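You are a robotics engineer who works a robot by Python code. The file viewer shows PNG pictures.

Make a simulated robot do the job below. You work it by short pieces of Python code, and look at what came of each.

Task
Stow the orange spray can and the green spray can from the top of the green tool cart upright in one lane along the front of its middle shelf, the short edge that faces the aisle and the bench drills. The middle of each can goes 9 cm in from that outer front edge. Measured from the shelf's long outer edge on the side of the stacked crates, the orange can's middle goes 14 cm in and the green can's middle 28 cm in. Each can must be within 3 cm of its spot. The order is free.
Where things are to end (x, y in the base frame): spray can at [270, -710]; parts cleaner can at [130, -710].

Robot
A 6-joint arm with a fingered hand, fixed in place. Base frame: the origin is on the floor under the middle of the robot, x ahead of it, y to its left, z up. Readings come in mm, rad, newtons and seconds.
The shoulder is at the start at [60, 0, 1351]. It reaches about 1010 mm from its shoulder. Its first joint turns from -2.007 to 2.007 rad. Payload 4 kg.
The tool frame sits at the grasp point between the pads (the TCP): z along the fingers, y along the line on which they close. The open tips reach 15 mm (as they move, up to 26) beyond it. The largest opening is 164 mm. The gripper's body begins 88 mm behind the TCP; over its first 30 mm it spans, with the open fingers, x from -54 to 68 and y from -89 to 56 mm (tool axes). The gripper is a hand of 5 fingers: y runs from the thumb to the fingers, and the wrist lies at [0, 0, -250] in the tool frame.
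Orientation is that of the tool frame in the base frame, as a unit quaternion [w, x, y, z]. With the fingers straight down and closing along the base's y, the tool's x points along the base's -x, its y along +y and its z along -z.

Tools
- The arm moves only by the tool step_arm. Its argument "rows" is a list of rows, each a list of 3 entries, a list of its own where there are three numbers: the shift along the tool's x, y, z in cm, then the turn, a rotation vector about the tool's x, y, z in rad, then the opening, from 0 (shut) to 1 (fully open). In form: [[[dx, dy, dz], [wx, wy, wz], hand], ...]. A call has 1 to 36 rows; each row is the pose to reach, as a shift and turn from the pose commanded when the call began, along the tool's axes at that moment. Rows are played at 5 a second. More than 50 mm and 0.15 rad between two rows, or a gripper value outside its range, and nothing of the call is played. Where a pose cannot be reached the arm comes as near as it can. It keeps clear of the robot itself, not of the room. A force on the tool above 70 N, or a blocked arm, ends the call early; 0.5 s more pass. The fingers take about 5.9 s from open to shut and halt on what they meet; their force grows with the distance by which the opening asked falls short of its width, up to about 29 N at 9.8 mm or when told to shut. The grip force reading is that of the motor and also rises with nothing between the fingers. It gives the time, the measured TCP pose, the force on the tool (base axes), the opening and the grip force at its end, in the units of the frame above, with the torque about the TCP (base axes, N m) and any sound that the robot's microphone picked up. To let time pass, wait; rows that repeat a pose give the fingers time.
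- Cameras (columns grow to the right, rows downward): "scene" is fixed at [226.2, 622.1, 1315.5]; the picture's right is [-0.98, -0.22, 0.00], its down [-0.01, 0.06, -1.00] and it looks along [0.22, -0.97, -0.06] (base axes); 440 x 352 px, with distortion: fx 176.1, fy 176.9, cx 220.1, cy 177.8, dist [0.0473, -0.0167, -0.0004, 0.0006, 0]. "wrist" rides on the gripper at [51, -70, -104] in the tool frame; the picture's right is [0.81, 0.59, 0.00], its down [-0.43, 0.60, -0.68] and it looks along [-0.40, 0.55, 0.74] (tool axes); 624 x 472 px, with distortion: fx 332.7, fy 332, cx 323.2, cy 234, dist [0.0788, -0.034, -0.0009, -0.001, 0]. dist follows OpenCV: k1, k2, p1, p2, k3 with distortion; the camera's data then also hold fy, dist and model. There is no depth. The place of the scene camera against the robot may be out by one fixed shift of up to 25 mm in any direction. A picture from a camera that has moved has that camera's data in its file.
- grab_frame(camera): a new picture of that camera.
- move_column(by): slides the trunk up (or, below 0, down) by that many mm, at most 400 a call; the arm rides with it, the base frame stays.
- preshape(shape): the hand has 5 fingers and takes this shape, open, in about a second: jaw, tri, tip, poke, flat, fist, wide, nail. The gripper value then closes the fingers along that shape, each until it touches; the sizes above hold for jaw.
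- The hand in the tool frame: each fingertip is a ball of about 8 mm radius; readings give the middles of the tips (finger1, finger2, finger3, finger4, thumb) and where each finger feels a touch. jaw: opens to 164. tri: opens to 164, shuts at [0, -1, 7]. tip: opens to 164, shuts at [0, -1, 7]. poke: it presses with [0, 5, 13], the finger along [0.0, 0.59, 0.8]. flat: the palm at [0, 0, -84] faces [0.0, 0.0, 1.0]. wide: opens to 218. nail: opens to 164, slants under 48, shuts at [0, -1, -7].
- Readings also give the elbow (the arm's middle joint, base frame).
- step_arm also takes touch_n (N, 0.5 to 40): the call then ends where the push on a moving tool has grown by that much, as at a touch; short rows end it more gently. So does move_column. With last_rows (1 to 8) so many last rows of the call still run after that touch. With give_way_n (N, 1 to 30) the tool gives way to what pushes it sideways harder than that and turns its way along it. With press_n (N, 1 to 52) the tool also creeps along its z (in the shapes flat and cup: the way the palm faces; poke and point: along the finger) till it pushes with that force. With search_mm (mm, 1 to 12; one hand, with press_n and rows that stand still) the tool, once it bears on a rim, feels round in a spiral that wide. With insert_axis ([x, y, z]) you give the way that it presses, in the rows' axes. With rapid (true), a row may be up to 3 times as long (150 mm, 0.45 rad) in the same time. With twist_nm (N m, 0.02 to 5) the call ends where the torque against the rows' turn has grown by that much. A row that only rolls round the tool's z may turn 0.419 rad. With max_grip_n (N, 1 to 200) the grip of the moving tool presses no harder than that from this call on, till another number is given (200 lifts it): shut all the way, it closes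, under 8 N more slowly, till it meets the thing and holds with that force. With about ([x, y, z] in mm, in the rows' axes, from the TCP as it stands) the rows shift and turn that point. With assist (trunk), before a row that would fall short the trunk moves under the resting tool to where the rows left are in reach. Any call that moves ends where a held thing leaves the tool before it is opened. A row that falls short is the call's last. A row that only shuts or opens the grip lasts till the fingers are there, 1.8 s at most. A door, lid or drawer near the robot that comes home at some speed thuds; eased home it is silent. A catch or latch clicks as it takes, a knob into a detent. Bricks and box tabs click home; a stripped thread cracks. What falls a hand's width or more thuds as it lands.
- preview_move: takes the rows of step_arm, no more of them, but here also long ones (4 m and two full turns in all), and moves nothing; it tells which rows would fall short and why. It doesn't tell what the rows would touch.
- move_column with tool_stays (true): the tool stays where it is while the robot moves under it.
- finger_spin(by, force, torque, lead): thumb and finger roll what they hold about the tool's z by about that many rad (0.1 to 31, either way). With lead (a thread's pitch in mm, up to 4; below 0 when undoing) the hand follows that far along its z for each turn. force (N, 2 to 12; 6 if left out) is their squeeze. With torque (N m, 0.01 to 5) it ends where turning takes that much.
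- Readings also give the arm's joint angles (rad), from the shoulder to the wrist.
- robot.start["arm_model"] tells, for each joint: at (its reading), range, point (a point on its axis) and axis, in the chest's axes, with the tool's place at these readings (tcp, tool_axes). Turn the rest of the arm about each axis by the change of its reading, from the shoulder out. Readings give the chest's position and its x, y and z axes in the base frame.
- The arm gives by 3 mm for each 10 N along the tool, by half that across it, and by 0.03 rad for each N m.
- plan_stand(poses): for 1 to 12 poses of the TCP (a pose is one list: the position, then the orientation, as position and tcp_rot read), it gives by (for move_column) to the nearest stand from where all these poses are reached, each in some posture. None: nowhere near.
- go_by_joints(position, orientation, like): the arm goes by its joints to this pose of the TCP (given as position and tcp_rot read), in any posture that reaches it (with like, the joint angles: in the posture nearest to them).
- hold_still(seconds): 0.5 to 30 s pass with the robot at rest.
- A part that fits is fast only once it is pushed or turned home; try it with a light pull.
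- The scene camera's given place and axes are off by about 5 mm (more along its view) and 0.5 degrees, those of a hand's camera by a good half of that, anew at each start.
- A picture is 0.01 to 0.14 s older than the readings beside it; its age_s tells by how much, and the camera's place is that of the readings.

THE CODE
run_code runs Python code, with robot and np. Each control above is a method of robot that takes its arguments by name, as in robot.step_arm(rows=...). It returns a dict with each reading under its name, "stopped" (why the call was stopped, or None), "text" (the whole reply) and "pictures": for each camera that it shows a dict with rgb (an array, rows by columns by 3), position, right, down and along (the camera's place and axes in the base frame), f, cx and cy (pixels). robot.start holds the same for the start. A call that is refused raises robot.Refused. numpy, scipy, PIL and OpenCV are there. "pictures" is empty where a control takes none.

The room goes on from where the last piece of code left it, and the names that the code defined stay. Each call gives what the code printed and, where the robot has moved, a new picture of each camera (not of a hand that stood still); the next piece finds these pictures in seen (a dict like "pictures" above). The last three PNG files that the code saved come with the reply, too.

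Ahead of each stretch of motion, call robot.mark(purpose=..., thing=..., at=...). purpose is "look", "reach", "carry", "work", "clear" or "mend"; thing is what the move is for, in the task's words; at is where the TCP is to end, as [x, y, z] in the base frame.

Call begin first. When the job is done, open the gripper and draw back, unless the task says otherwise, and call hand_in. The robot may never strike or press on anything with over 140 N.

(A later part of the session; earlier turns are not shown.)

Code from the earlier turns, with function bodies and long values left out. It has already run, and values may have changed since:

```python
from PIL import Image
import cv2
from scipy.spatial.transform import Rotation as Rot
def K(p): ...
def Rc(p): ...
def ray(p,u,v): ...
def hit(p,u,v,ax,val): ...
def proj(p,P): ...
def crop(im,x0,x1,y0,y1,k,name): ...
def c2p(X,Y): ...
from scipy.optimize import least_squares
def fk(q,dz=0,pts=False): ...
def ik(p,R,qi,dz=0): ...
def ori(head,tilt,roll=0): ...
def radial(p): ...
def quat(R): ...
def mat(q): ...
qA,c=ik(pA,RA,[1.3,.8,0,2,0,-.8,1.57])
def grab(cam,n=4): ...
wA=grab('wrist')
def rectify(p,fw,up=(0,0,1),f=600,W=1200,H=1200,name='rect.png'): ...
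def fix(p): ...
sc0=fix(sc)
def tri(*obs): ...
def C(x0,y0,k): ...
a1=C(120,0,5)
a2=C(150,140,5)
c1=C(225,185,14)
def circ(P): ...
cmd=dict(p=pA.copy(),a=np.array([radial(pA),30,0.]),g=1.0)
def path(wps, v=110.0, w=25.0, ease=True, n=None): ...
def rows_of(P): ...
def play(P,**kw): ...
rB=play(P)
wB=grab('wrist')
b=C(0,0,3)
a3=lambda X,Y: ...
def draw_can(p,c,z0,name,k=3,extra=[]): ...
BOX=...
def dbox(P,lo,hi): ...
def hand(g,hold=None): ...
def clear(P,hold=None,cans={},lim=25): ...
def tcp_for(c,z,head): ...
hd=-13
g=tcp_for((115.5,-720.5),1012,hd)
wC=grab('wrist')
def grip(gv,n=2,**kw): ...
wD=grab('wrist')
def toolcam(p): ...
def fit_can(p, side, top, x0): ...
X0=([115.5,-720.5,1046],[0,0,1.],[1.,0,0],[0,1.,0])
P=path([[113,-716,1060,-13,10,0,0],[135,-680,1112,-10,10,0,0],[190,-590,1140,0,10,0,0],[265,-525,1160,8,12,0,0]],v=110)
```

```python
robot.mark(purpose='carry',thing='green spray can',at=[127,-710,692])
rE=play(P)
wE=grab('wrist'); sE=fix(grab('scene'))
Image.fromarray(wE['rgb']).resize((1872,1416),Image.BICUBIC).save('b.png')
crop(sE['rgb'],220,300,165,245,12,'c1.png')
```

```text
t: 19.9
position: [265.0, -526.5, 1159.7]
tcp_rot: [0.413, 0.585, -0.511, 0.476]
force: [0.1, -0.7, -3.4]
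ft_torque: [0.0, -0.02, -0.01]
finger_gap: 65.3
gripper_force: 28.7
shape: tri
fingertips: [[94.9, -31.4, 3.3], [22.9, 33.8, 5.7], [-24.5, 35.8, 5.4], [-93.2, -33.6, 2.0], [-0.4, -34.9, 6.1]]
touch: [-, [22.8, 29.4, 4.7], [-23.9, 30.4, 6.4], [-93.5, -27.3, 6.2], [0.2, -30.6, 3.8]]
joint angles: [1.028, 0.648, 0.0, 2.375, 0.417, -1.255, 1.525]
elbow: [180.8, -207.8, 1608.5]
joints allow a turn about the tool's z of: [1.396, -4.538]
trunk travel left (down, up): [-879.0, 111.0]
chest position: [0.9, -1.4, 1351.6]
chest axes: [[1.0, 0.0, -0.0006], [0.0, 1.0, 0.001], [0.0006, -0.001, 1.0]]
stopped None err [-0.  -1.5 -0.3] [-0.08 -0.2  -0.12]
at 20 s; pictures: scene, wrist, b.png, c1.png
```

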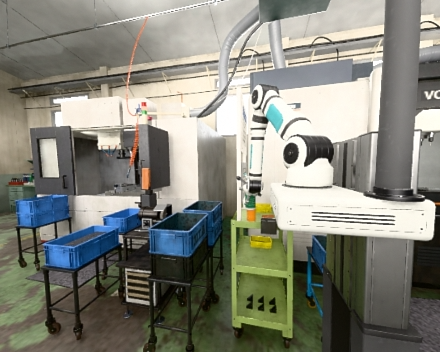

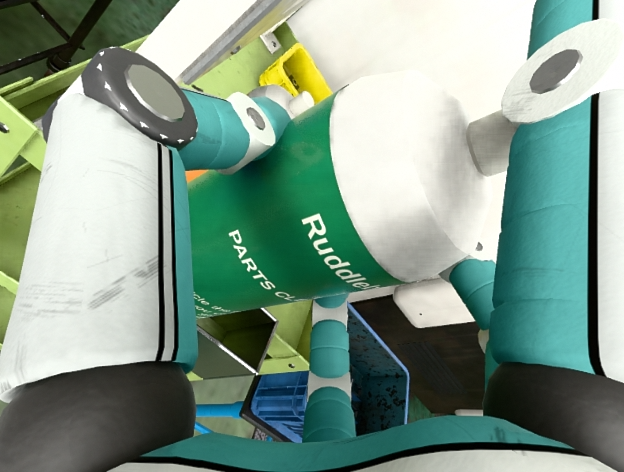

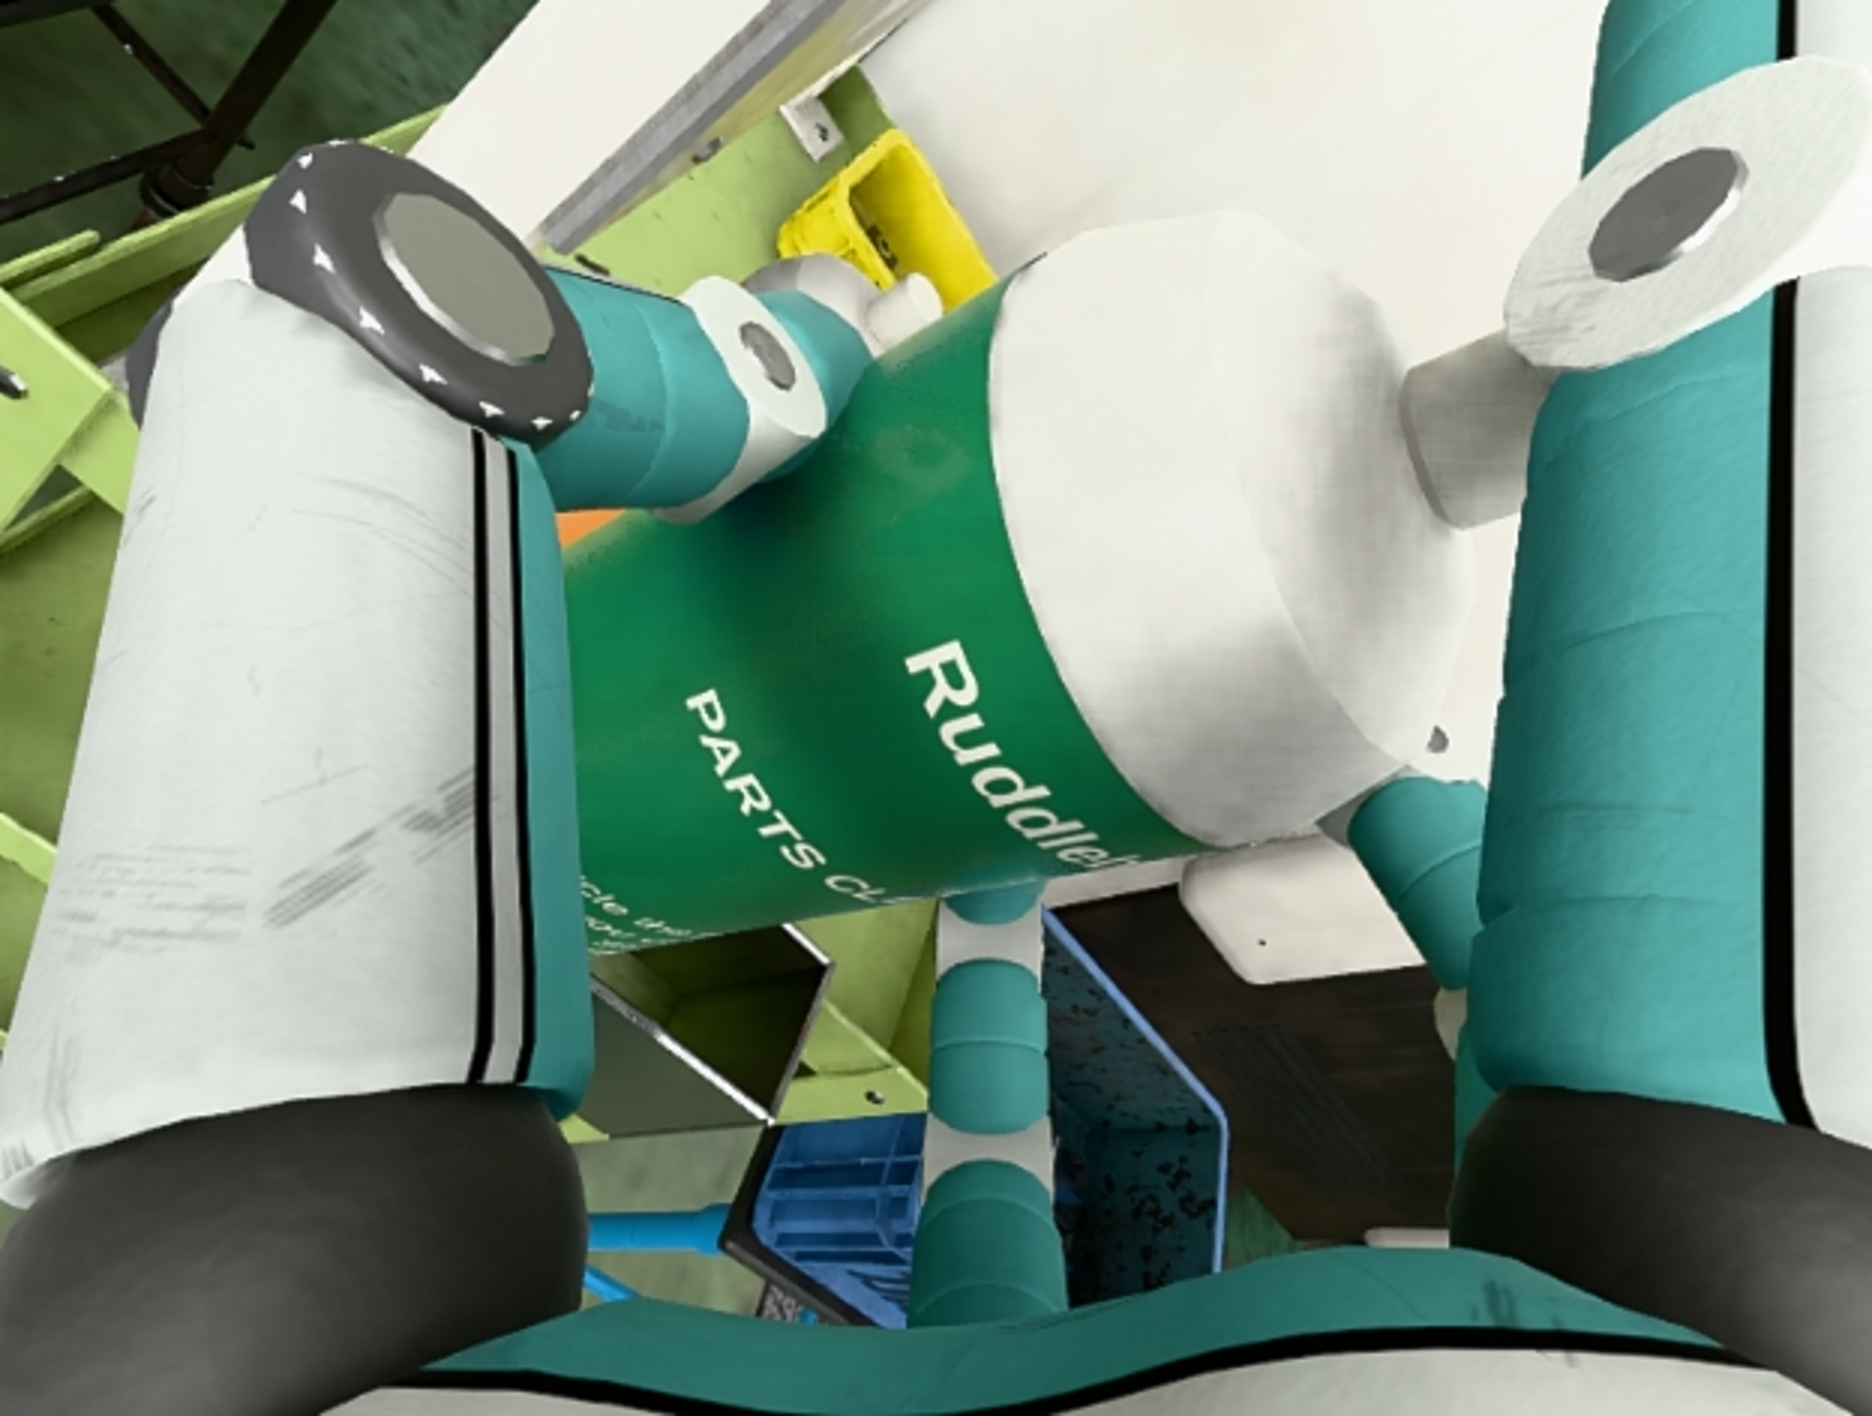

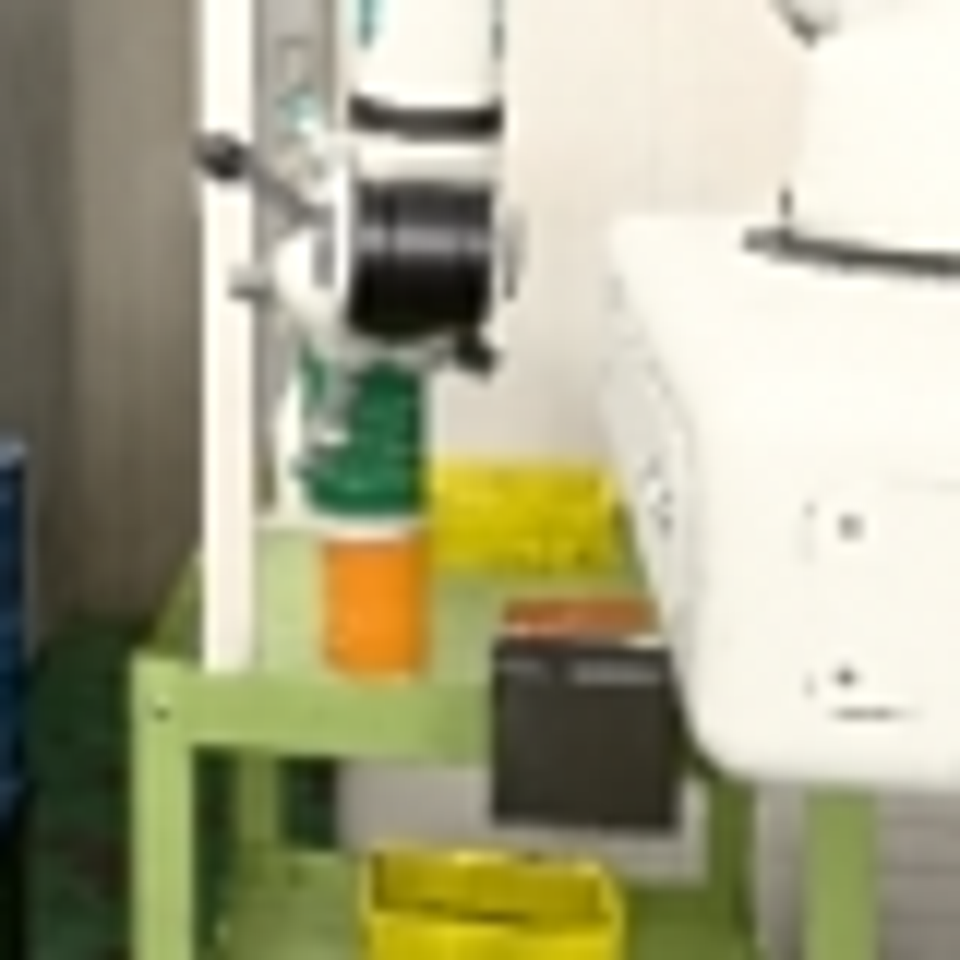

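```python
def green_edges(p,kind='green'):
    hsv=cv2.cvtColor(p['rgb'],cv2.COLOR_RGB2HSV)
    m=((hsv[...,0]>55)&(hsv[...,0]<83)&(hsv[...,1]>130)) if kind=='green' else ((hsv[...,0]>5)&(hsv[...,0]<22)&(hsv[...,1]>110))
    return m
XT=([35,0,-5.],[np.cos(.17),0,-np.sin(.17)],[0,1.,0],[0,0,1.])
def show(f): c,ax,e=f; print('ring',c.round(1),'axis',ax,'pitch',np.degrees(np.arctan2(-ax[2],ax[0])).round(1),'roll',np.degrees(np.arcsin(ax[1])).round(1),'bottom',(c-160*ax).round(1),'res',round(e,2))
show(fit_can(toolcam(wC),[b(*u) for u in [(480,620),(760,441),(1030,268),(580,992),(860,916),(1240,812)]],[b(*u) for u in [(1032,290),(1030,370),(1050,480),(1100,615),(1170,730),(1240,798)]],XT))
show(fit_can(toolcam(wD),[b(*u) for u in [(570,555),(890,354),(1015,277),(600,984),(860,916),(1240,832)]],[b(*u) for u in [(1016,300),(1015,380),(1038,490),(1090,630),(1160,745),(1235,820)]],XT))
show(fit_can(toolcam(wE),[b(*u) for u in [(566,547),(885,353),(1000,281),(600,955),(860,909),(1200,852)]],[b(*u) for u in [(997,315),(989,410),(1003,520),(1050,660),(1120,775),(1190,837)]],XT))
import time
for i in range(3):
    w=robot.grab_frame(camera='wrist'); m=green_edges(w['pictures']['wrist']); print(w['text'][:80],m.sum(),np.argwhere(m).mean(0))
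m=green_edges(wE); print(m.sum(),np.argwhere(m).mean(0))
Image.fromarray(w['pictures']['wrist']['rgb']).resize((1872,1416),Image.BICUBIC).save('b.png')
```

```text
ring [33.8 -3.5 -4.8] axis [ 0.985  0.001 -0.173] pitch 10.0 roll 0.1 bottom [-123.8   -3.7   23. ] res 0.31
ring [33.6 -5.  -8. ] axis [ 0.981  0.002 -0.196] pitch 11.3 roll 0.1 bottom [-123.3   -5.2   23.3] res 0.44
ring [ 32.5  -6.1 -10.9] axis [ 0.963 -0.01  -0.269] pitch 15.6 roll -0.6 bottom [-121.6   -4.5   32.2] res 0.14
taken 24958 [237.784 285.224]
taken 24908 [237.455 285.447]
taken 24815 [237.348 285.172]
24837 [237.577 285.347]
at 20 s; pictures: b.png
```

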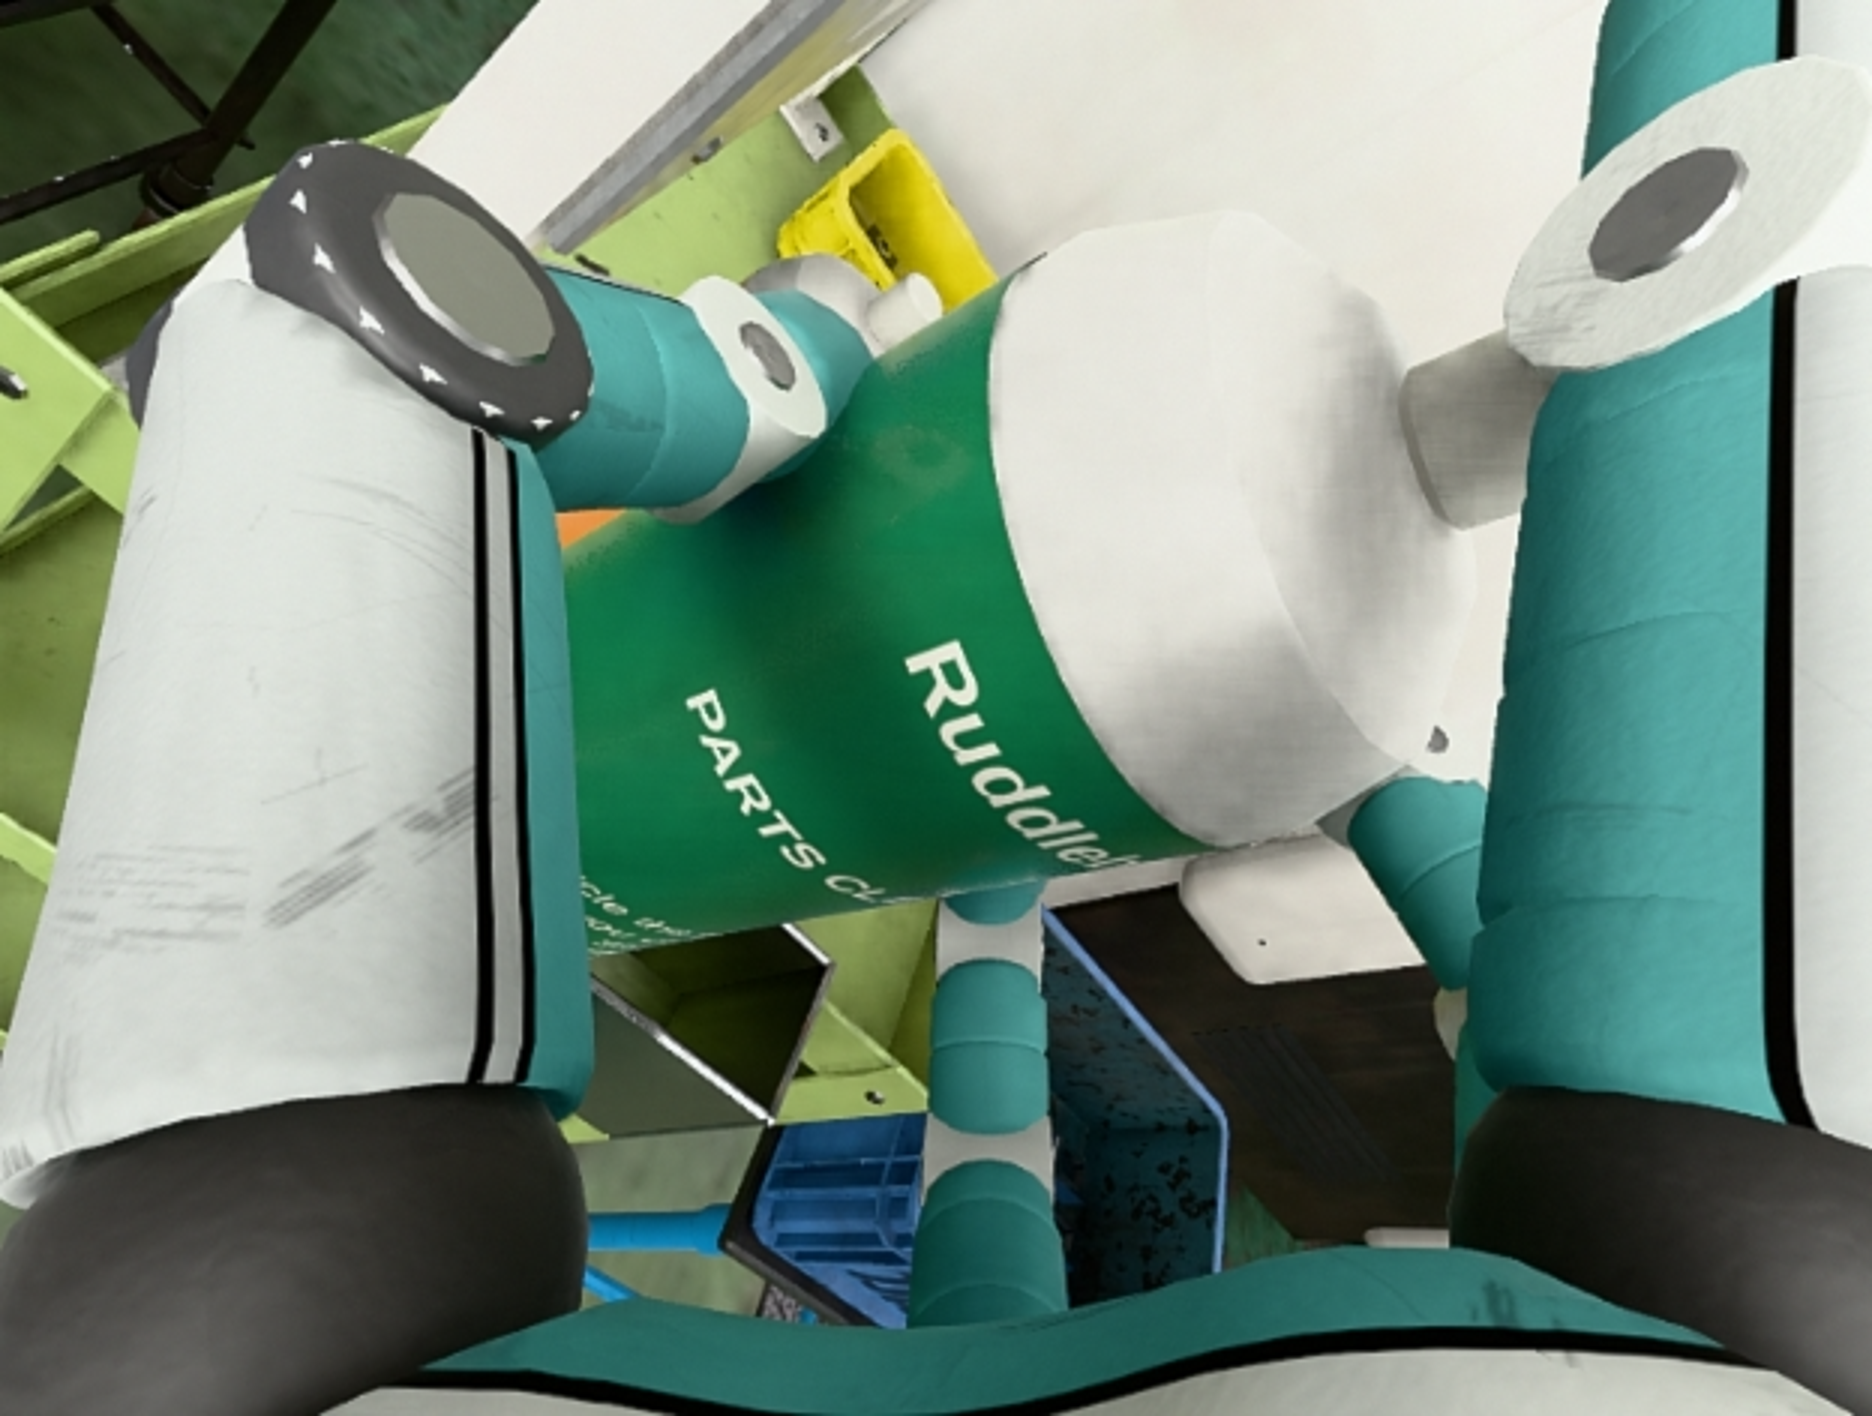

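```python
rF=robot.move_column(by=-400); print(rF['text'])
cmd['p'][2]-=400
wF=grab('wrist'); sF=fix(grab('scene'))
Image.fromarray(wF['rgb']).resize((1872,1416),Image.BICUBIC).save('b.png')
crop(sF['rgb'],220,310,200,290,12,'c1.png')
```

```text
t: 25.0
position: [264.7, -525.2, 760.2]
tcp_rot: [0.413, 0.585, -0.511, 0.476]
force: [0.4, -0.6, -4.7]
ft_torque: [0.02, 0.01, 0.0]
finger_gap: 66.2
gripper_force: 28.9
shape: tri
fingertips: [[95.7, -30.7, 3.2], [23.6, 33.0, 6.4], [-26.7, 35.3, 5.4], [-92.1, -33.1, 2.9], [-0.2, -36.2, 6.3]]
touch: [-, [24.0, 28.5, 3.9], [-26.0, 30.2, 6.5], [-90.8, -28.2, 7.3], [-0.2, -30.7, 4.8]]
joint angles: [1.028, 0.646, 0.0, 2.377, 0.417, -1.255, 1.525]
elbow: [186.4, -208.7, 1211.4]
trunk travel left (down, up): [-479.0, 511.0]
chest position: [0.6, 0.1, 951.3]
chest axes: [[1.0, 0.0, -0.0006], [0.0, 1.0, 0.001], [0.0006, -0.001, 1.0]]
at 25 s; pictures: scene, wrist, b.png, c1.png
```

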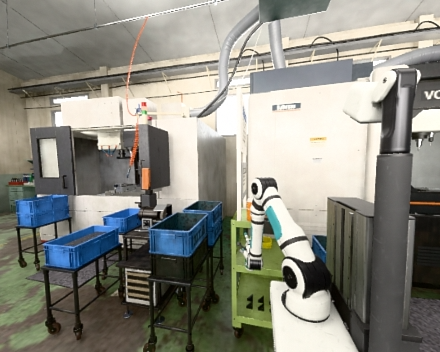

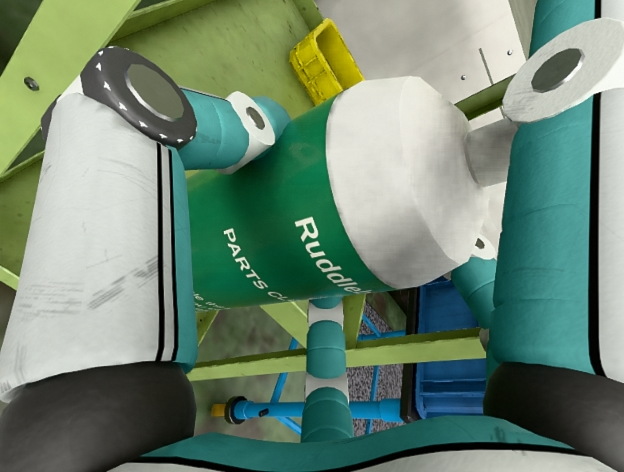

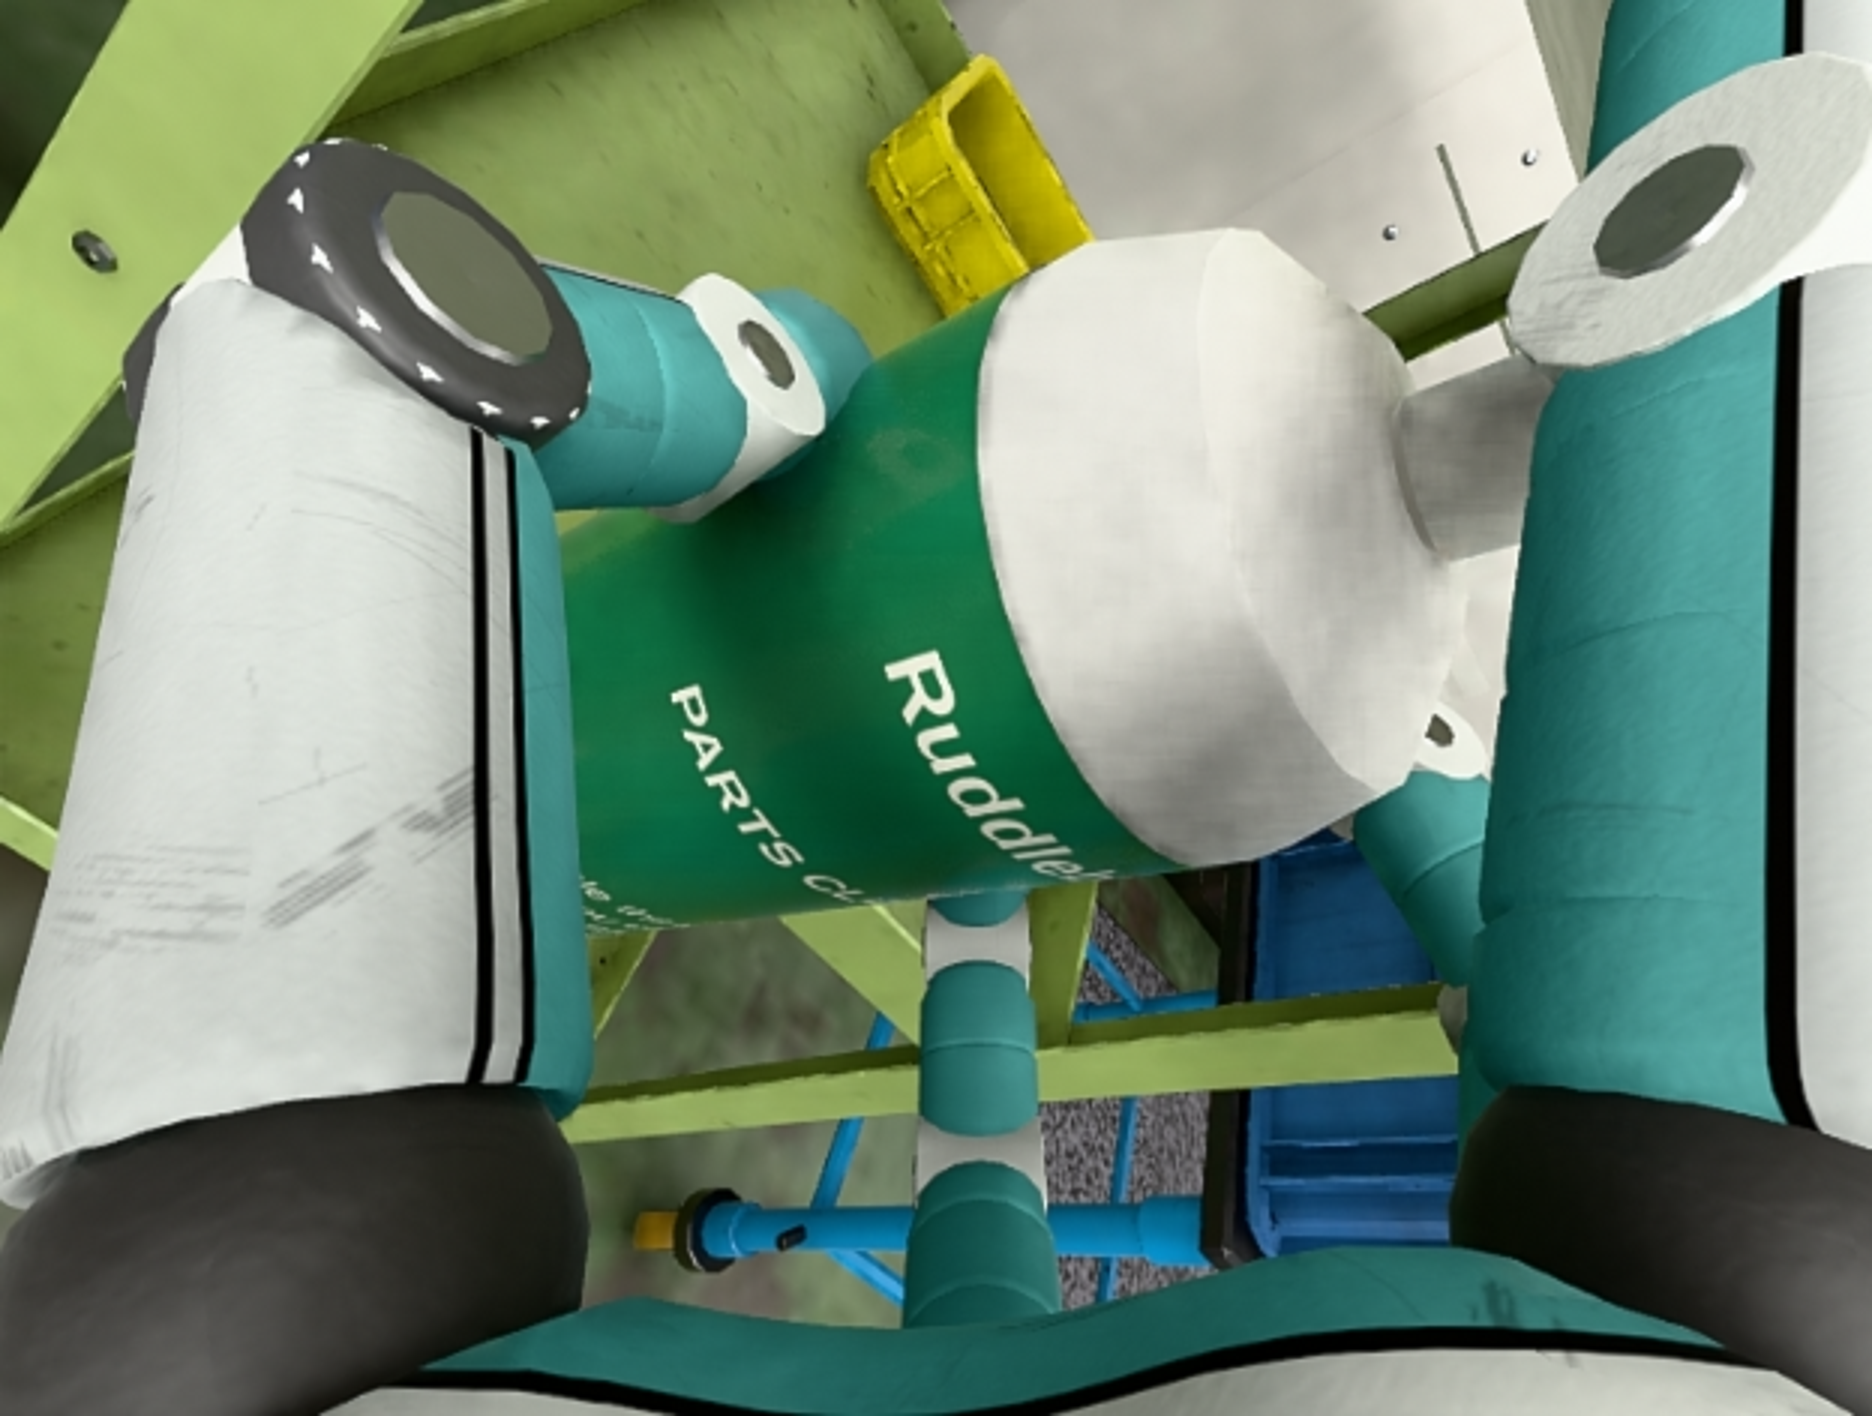

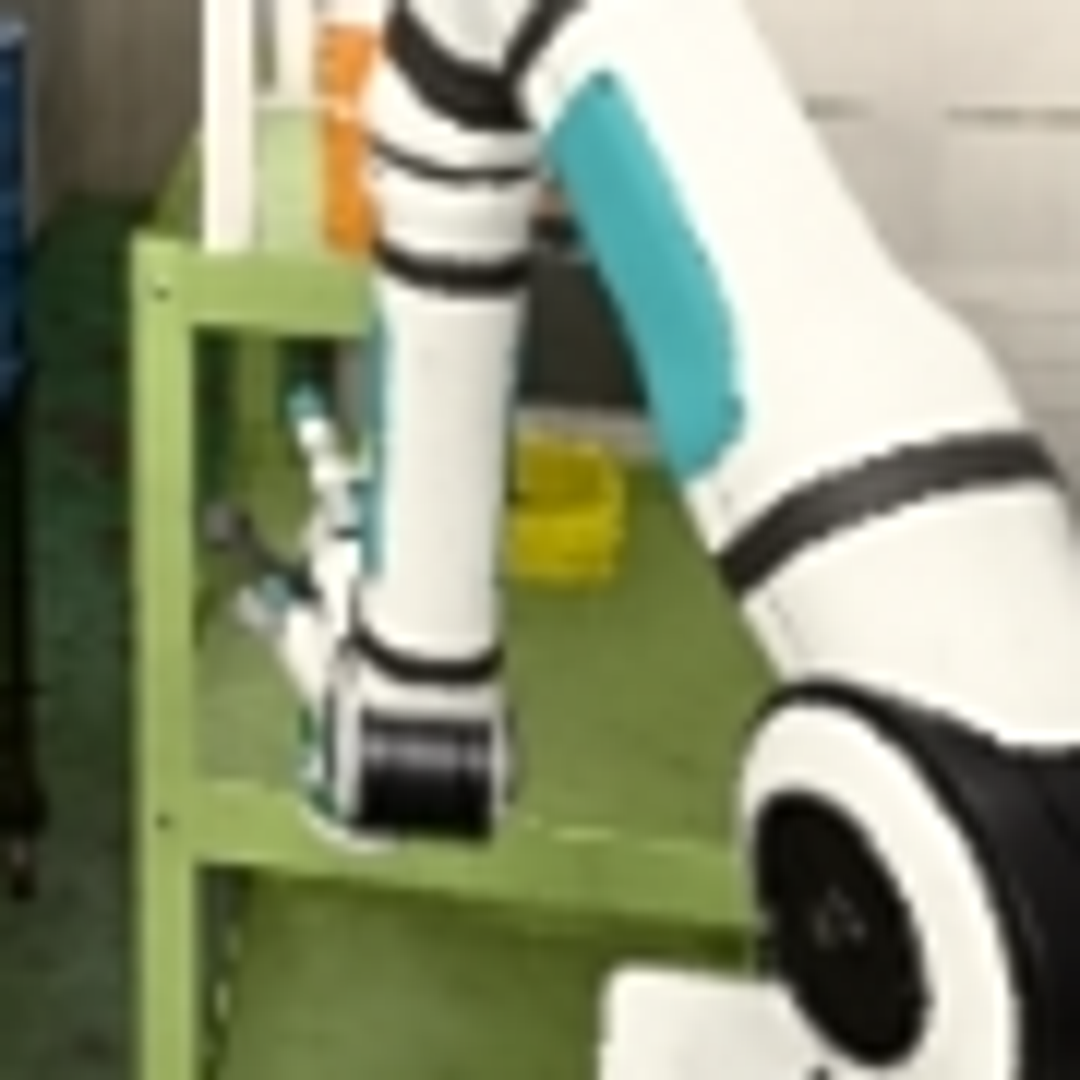

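```python
fF=fit_can(toolcam(wF),[b(*u) for u in [(563,536),(885,353),(1000,288),(600,937),(860,905),(1180,870)]],[b(*u) for u in [(993,322),(977,420),(986,530),(1030,680),(1100,800),(1165,857)]],XT); show(fF)
for n,u in dict(lipL=(5,800),lipL2=(55,832),lipLb=(3,843),lipLb2=(47,868),lipR=(880,906),lipR2=(920,944),lipRb=(782,918),lipRb2=(918,1043),boltL=(95,251),postLo=(50,108),postLi=(390,45),postLi2=(60,452),postRi=(1200,1036),postRo=(1200,1092)).items():
    print(n,hit(wF,*b(*u),1,-620).round(1),hit(wF,*b(*u),1,-624).round(1))
print('E',[hit(wE,*b(*u),1,-620).round(1) for u in [(8,382),(110,390),(60,463),(874,1097)]])
print(tri((wA,a2(716,838)),(wB,b(715,1011)),(wE,b(874,1097))))
print('pocket FR top',tri((wA,a2(488,778)),(wE,b(772,1122)),(sc0,c1(722,500))))
print('orange',tri((wA,a1(1205,108)),(wE,b(925,297))))
```

```text
ring [ 31.4  -6.2 -12.7] axis [ 0.952  0.003 -0.307] pitch 17.9 roll 0.2 bottom [-120.9   -6.7   36.5] res 0.15
lipL [ 322.6 -620.   223.2] [ 322.6 -624.   210.6]
lipL2 [ 299.9 -620.   222.8] [ 299.5 -624.   210.3]
lipLb [ 308.8 -620.   172.7] [ 308.6 -624.   159.1]
lipLb2 [ 288.4 -620.   175.3] [ 287.7 -624.   161.8]
lipR [ 129.2 -620.   594.2] [ 125.2 -624.   589.3]
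lipR2 [ 106. -620.  595.] [ 101.5 -624.   590.1]
lipRb [ 135.  -620.   549.5] [ 131.2 -624.   543.7]
lipRb2 [  48.3 -620.   549.7] [  42.7 -624.   543.9]
boltL [ 400.1 -620.   565.3] [ 401.7 -624.   559.8]
postLo [ 419.  -620.   591.4] [ 421.  -624.   586.5]
postLi [ 380.3 -620.   674.7] [ 381.5 -624.   671.5]
postLi2 [ 382.6 -620.   484.4] [ 383.9 -624.   477.3]
postRi [  31.2 -620.   668.3] [  25.3 -624.   664.9]
postRo [  -4.1 -620.   650.3] [ -10.8 -624.   646.6]
E [array([ 401. , -620. ,  895.9]), array([ 383., -620.,  925.]), array([ 381.7, -620. ,  880.1]), array([  16.4, -620. ,  897.8])]
(array([  11.7, -622.5,  894.1]), [0.5, 1.3, 0.9])
pocket FR top (array([ 102.7, -558.8,  953.1]), [3.5, 4.2, 7.6])
orange (array([ 276.5, -724.8, 1087.5]), [0.2, 0.2])
at 25 s; pictures: none, as the robot has not moved
```

```python
BOX.update(midlip=([0,-624,548],[420,-619,600]),midfloor=([0,-1200,548],[420,-619,555]),postL=([378,-658,150],[420,-617,932]),pocket=([99,-623,858],[206,-555,957]),toplip=([0,-624,878],[420,-619,932]),topfloor=([0,-1200,878],[420,-619,886]))
_hand=hand
def hand(g,hold=None):
    H=_hand(max(g,.4),None)
    if hold is not None:
        Z=np.array([0,0,1.])
        for n,a in dict(f1=108,f4=-108).items():
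            u=np.array([np.sin(np.radians(a)),np.cos(np.radians(a)),0]); k=[46*u-89*Z,84*u-55*Z,100*u+3*Z]
            H[n]=(np.r_[np.linspace(k[0],k[1],12),np.linspace(k[1],k[2],14)],np.r_[np.full(12,11),np.linspace(12,9,14)])
        c,ax=hold[:2]; e1=np.cross(ax,[0,1,0]); e1/=np.linalg.norm(e1); e2=np.cross(ax,e1); t=np.linspace(0,2*np.pi,36)
        H['can']=(np.vstack([c+(z-160)*ax+r*(np.outer(np.cos(t),e1)+np.outer(np.sin(t),e2)) for r,z in [(33,z) for z in range(0,161,10)]+[(22,0),(11,0),(28,175),(8,206)]]),0)
    return H
def place_pose(f,xy,zb,head,dt=0):
    c,ax=f[:2]; r=least_squares(lambda a:(ori(head,*a)@ax)[:2],[15,0]).x; r[0]+=dt
    return np.r_[np.array([*xy,zb])-ori(head,r[0]-dt,r[1])@(c-160*ax),head,r,0]
pg=place_pose(fF,(132,-712),556+12,-8,dt=.7); print(pg)
P=path([[240,-610,749,4,17,0,0],[200,-690,741,-2,18,0,0],[146,-711,712,-7,18.5,0,0],pg],v=75); print(len(P))
clear(P,hold=fF,lim=35)
print(robot.preview_move(rows=rows_of(P))['text'])
```

```text
[ 125.437 -713.571  694.241   -8.      18.609   -0.208    0.   ]
19
('can', 'midfloor') (12.6, array([ 125., -714.,  694.]))
('can', 'midlip') (18.8, array([ 220., -660.,  745.]))
('palm', 'pocket') (25.5, array([ 222., -656.,  745.]))
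('f1', 'toplip') (27.2, array([ 227., -644.,  746.]))
('f1', 'topfloor') (27.2, array([ 227., -644.,  746.]))
('f4', 'midlip') (27.3, array([ 125., -714.,  694.]))
('f1', 'pocket') (31.0, array([ 209., -680.,  743.]))
('f3', 'postR') (34.1, array([ 125., -714.,  694.]))
('f2', 'postR') (34.8, array([ 125., -714.,  694.]))
every row is in reach
fingertips at the last pose, as now bent (base frame): [[152.0, -752.0, 785.0], [91.0, -723.0, 716.0], [91.0, -707.0, 668.0], [161.0, -693.0, 607.0], [160.0, -725.0, 693.0]]
at 25 s; pictures: scene, wrist
```

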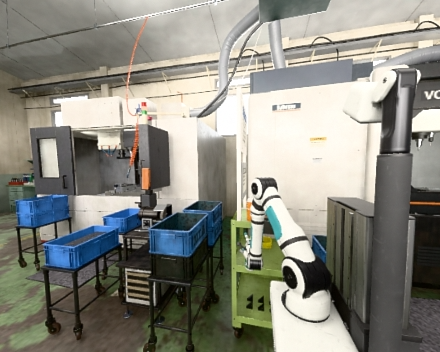

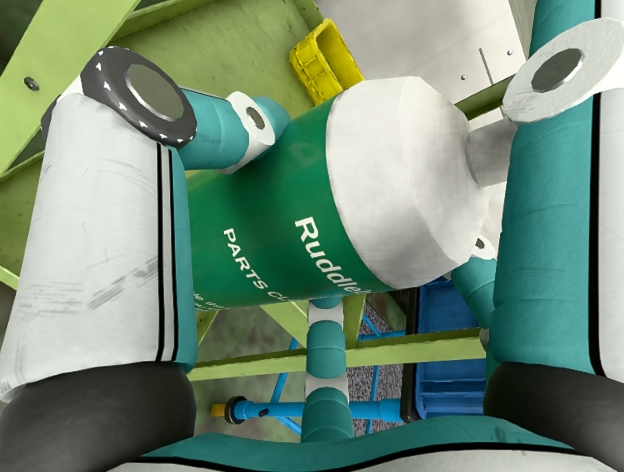

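```python
rG=play(P)
wG=grab('wrist',2)
Image.fromarray(wG['rgb']).resize((1872,1416),Image.BICUBIC).save('b.png')
```

```text
t: 29.3
position: [124.4, -714.8, 693.2]
tcp_rot: [-0.441, -0.535, 0.61, -0.383]
force: [0.2, -0.3, -3.8]
ft_torque: [0.02, 0.04, 0.0]
finger_gap: 65.4
gripper_force: 28.9
shape: tri
fingertips: [[95.6, -32.3, 1.6], [25.3, 31.9, 6.3], [-27.7, 35.0, 6.5], [-92.1, -33.1, 2.9], [-0.2, -36.2, 6.3]]
touch: [-, [23.9, 28.3, 5.1], [-27.3, 30.3, 5.6], [-91.0, -28.4, 7.5], [-1.3, -31.4, 5.3]]
joint angles: [1.37, 0.918, 0.0, 1.848, 0.41, -0.902, 1.412]
elbow: [121.4, -298.8, 1135.4]
joints allow a turn about the tool's z of: [1.571, -4.363]
trunk travel left (down, up): [-479.0, 511.0]
chest position: [0.1, -1.5, 951.3]
chest axes: [[1.0, 0.0, -0.0001], [0.0, 1.0, 0.0018], [0.0001, -0.0018, 1.0]]
stopped None err [-1.  -1.2 -1. ] [-0.1   0.08  0.25]
at 29 s; pictures: scene, wrist, b.png
```

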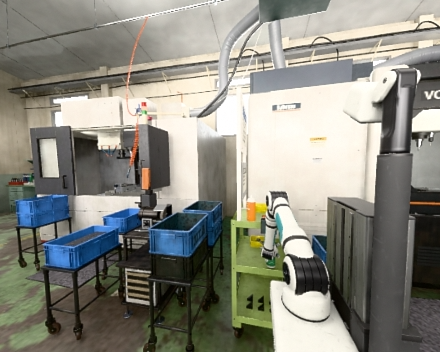

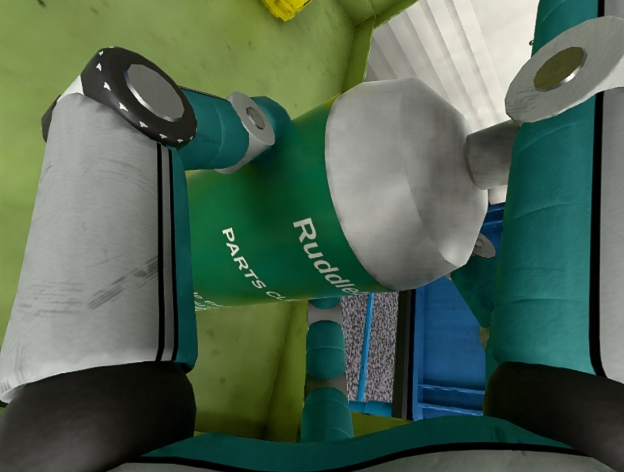

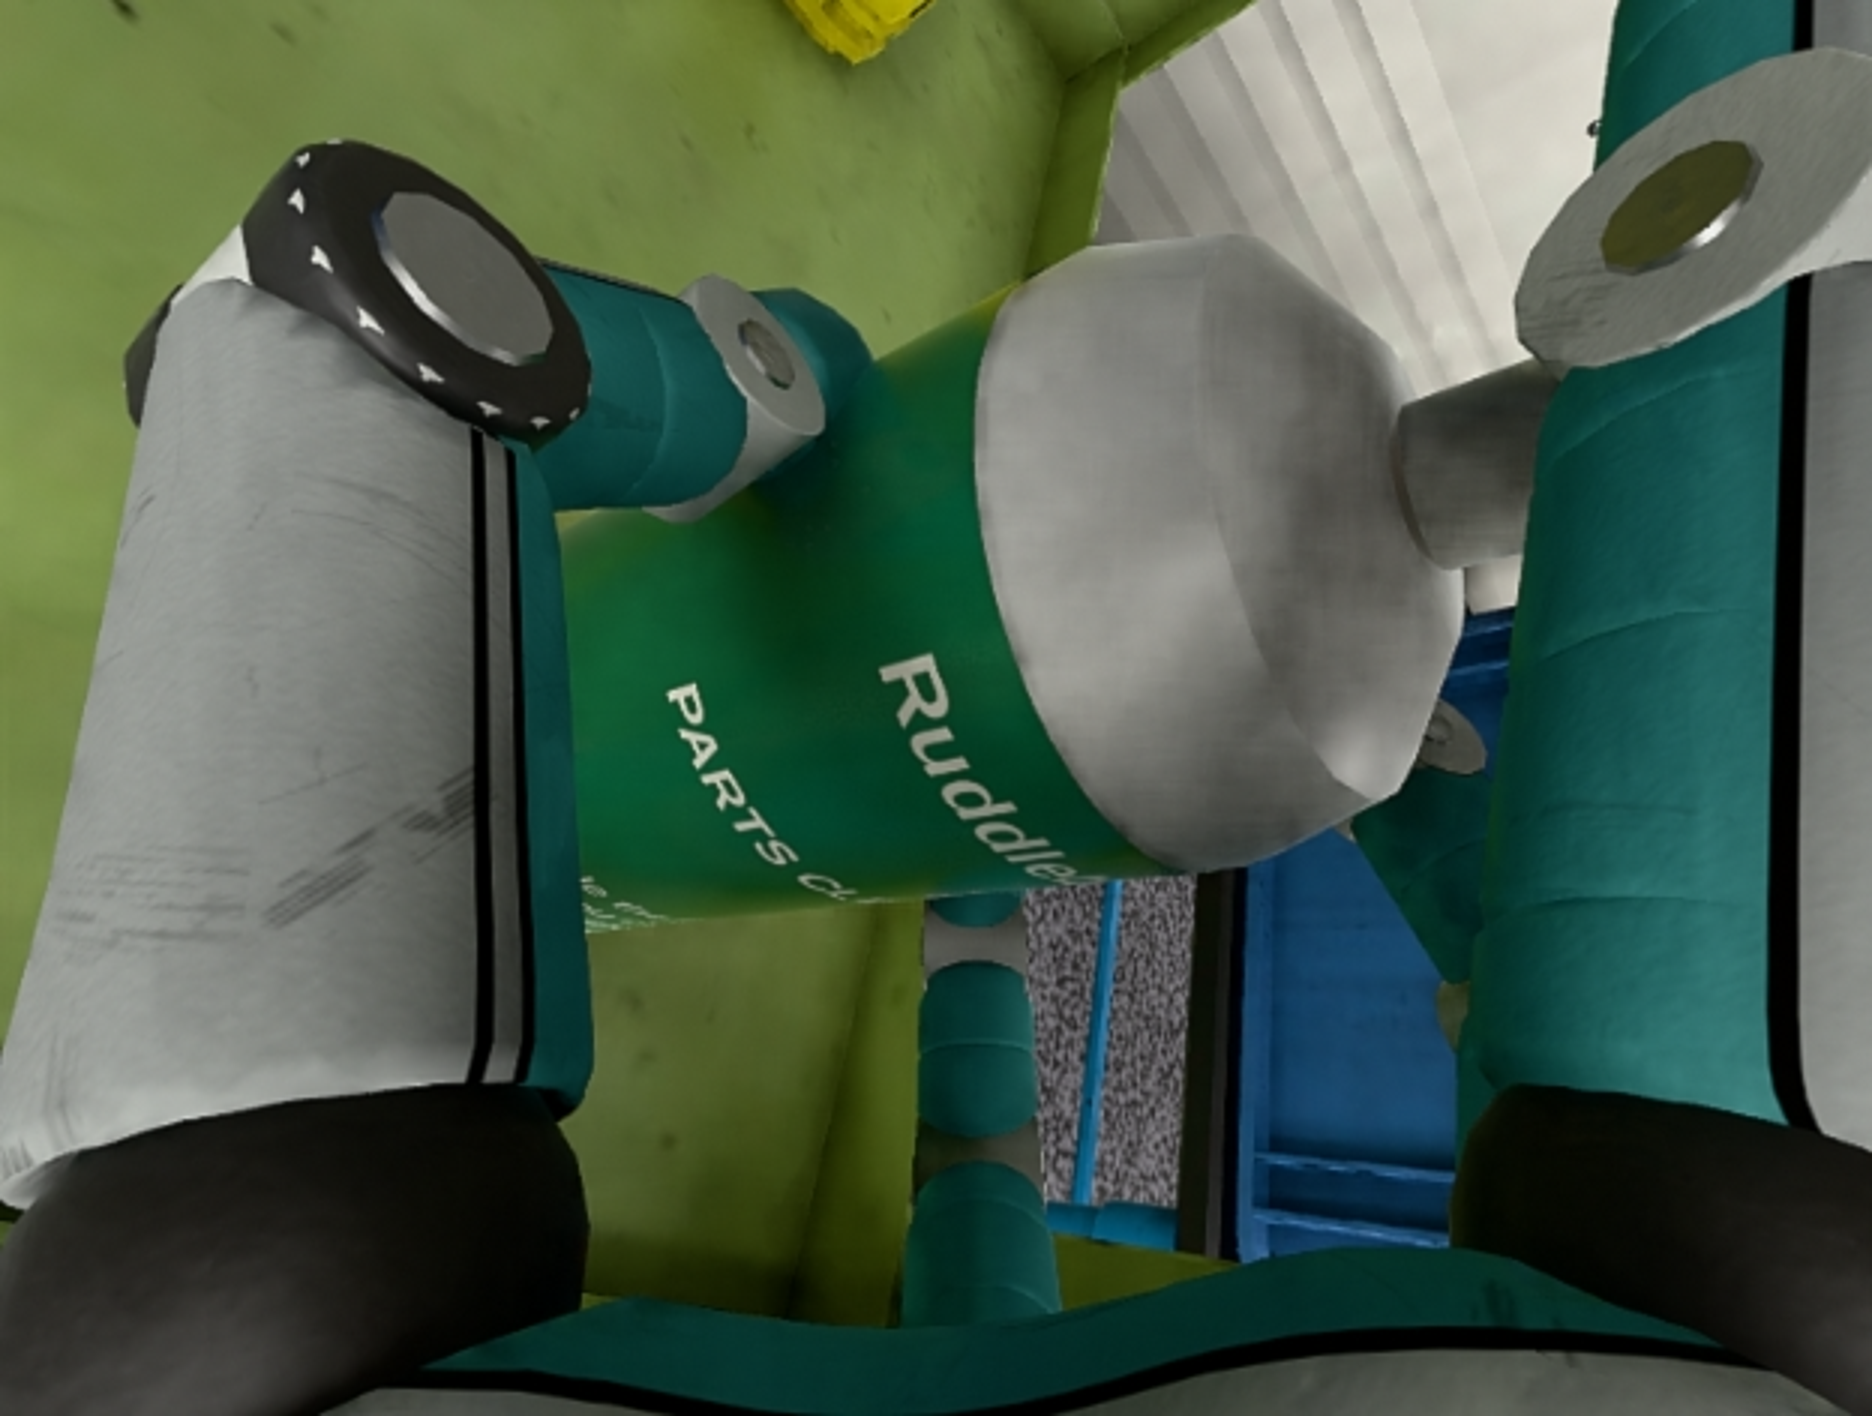

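```python
fG=fit_can(toolcam(wG),[b(*u) for u in [(563,534),(885,355),(1000,291),(600,932),(860,903),(1170,876)]],[b(*u) for u in [(992,328),(975,420),(982,530),(1024,680),(1092,800),(1155,860)]],XT); show(fG)
print(mat(rG['tcp_rot'])@fG[1], mat(rG['tcp_rot'])@(fG[0]-160*fG[1])+rG['position'])
def lower(d,step=2.5,**kw):
    P=np.array([np.r_[cmd['p']-[0,0,z],cmd['a'],cmd['g']] for z in np.arange(step,d+.01,step)])
    r=play(P,**kw)
    if r['stopped']: cmd['p'][2]=r['position'][2]
    return r
rH=lower(20,2,touch_n=3)
```

```text
ring [ 31.3  -6.1 -13.2] axis [ 0.947  0.004 -0.32 ] pitch 18.7 roll 0.3 bottom [-120.3   -6.8   38. ] res 0.25
[0.001 0.003 1.   ] [ 130.85  -713.516  567.036]
t: 31.4
position: [125.7, -715.1, 682.2]
tcp_rot: [-0.442, -0.534, 0.611, -0.383]
force: [0.9, 0.4, -1.5]
ft_torque: [-0.01, 0.01, -0.03]
finger_gap: 65.1
gripper_force: 28.5
shape: tri
fingertips: [[95.6, -32.3, 1.6], [25.3, 31.9, 6.3], [-26.7, 34.9, 5.8], [-92.1, -33.1, 2.9], [-0.2, -36.2, 6.3]]
touch: [-, [23.8, 27.7, 4.1], [-25.6, 29.7, 6.3], [-91.5, -27.5, 7.5], [0.0, -32.5, 5.2]]
joint angles: [1.37, 0.946, 0.0, 1.833, 0.407, -0.911, 1.417]
elbow: [119.3, -302.8, 1128.6]
joints allow a turn about the tool's z of: [1.571, -4.363]
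trunk travel left (down, up): [-480.0, 510.0]
chest position: [0.1, -1.4, 951.2]
chest axes: [[1.0, 0.0, -0.0001], [0.0, 1.0, 0.0017], [0.0001, -0.0017, 1.0]]
stopped in row 8: the force on the tool changed by as much as was asked; the commanded pose now lies on the row's line, as far along as the tool got
stopped stopped in row 8: the force on the tool changed by as much as was asked; the commanded pose now lies on the row's line, as far along as the tool got err [ 0.3 -1.5  8. ] [-0.17  0.06  0.07]
at 31 s; pictures: scene, wrist
```

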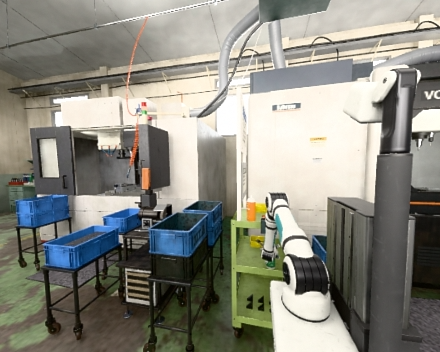

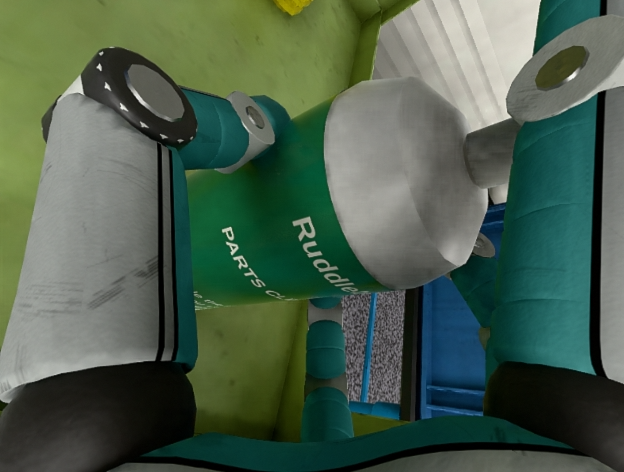

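```python
robot.mark(purpose='clear',thing='green spray can',at=[260,-535,760])
rI=play(np.array([np.r_[cmd['p'],cmd['a'],gv] for gv in (.6,.6)]))
wI=grab('wrist')
Image.fromarray(wI['rgb']).resize((1872,1416),Image.BICUBIC).save('b.png')
for u in [(68,135),(170,283),(268,250),(390,372)]: print(hit(wA,*a1(*u),2,891).round(1))
for u in [(432,135),(528,235),(545,245)]: print([hit(wE,*b(*u),1,y).round(1) for y in (-680,-710)])
for u in [(168,300),(228,300)]: print(hit(sc0,*c1(*u),1,-680).round(1))
```

```text
t: 33.2
position: [125.5, -714.9, 682.1]
tcp_rot: [-0.442, -0.534, 0.61, -0.384]
force: [-0.3, -0.1, -1.4]
mean force: [0.23, -0.11, -0.48]
ft_torque: [0.02, -0.02, 0.02]
finger_gap: 98.6
gripper_force: 0.0
shape: tri
fingertips: [[107.7, -34.7, -6.2], [33.1, 46.4, 5.8], [-34.5, 46.4, 6.4], [-108.8, -34.9, -7.2], [0.1, -56.9, 5.7]]
joint angles: [1.37, 0.946, 0.0, 1.833, 0.407, -0.913, 1.419]
elbow: [119.3, -302.8, 1128.6]
joints allow a turn about the tool's z of: [1.571, -4.363]
trunk travel left (down, up): [-480.0, 510.0]
chest position: [0.1, -1.2, 951.3]
chest axes: [[1.0, 0.0, -0.0001], [0.0, 1.0, 0.0015], [0.0001, -0.0015, 1.0]]
stopped None err [ 0.1 -1.3 -0.1] [-0.28  0.05  0.19]
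[ 374.9 -655.8  891. ]
[ 346.3 -656.8  891. ]
[ 346.2 -681.6  891. ]
[ 317.1 -692.1  891. ]
[array([ 381.8, -680. , 1016.5]), array([ 388.8, -710. ,  991.3])]
[array([ 352.3, -680. , 1019.5]), array([ 355.8, -710. ,  994.5])]
[array([ 348. , -680. , 1021.8]), array([ 351. , -710. ,  997.1])]
[ 368.4 -680.  1010.3]
[ 336.4 -680.  1011.9]
at 33 s; pictures: scene, wrist, b.png
```

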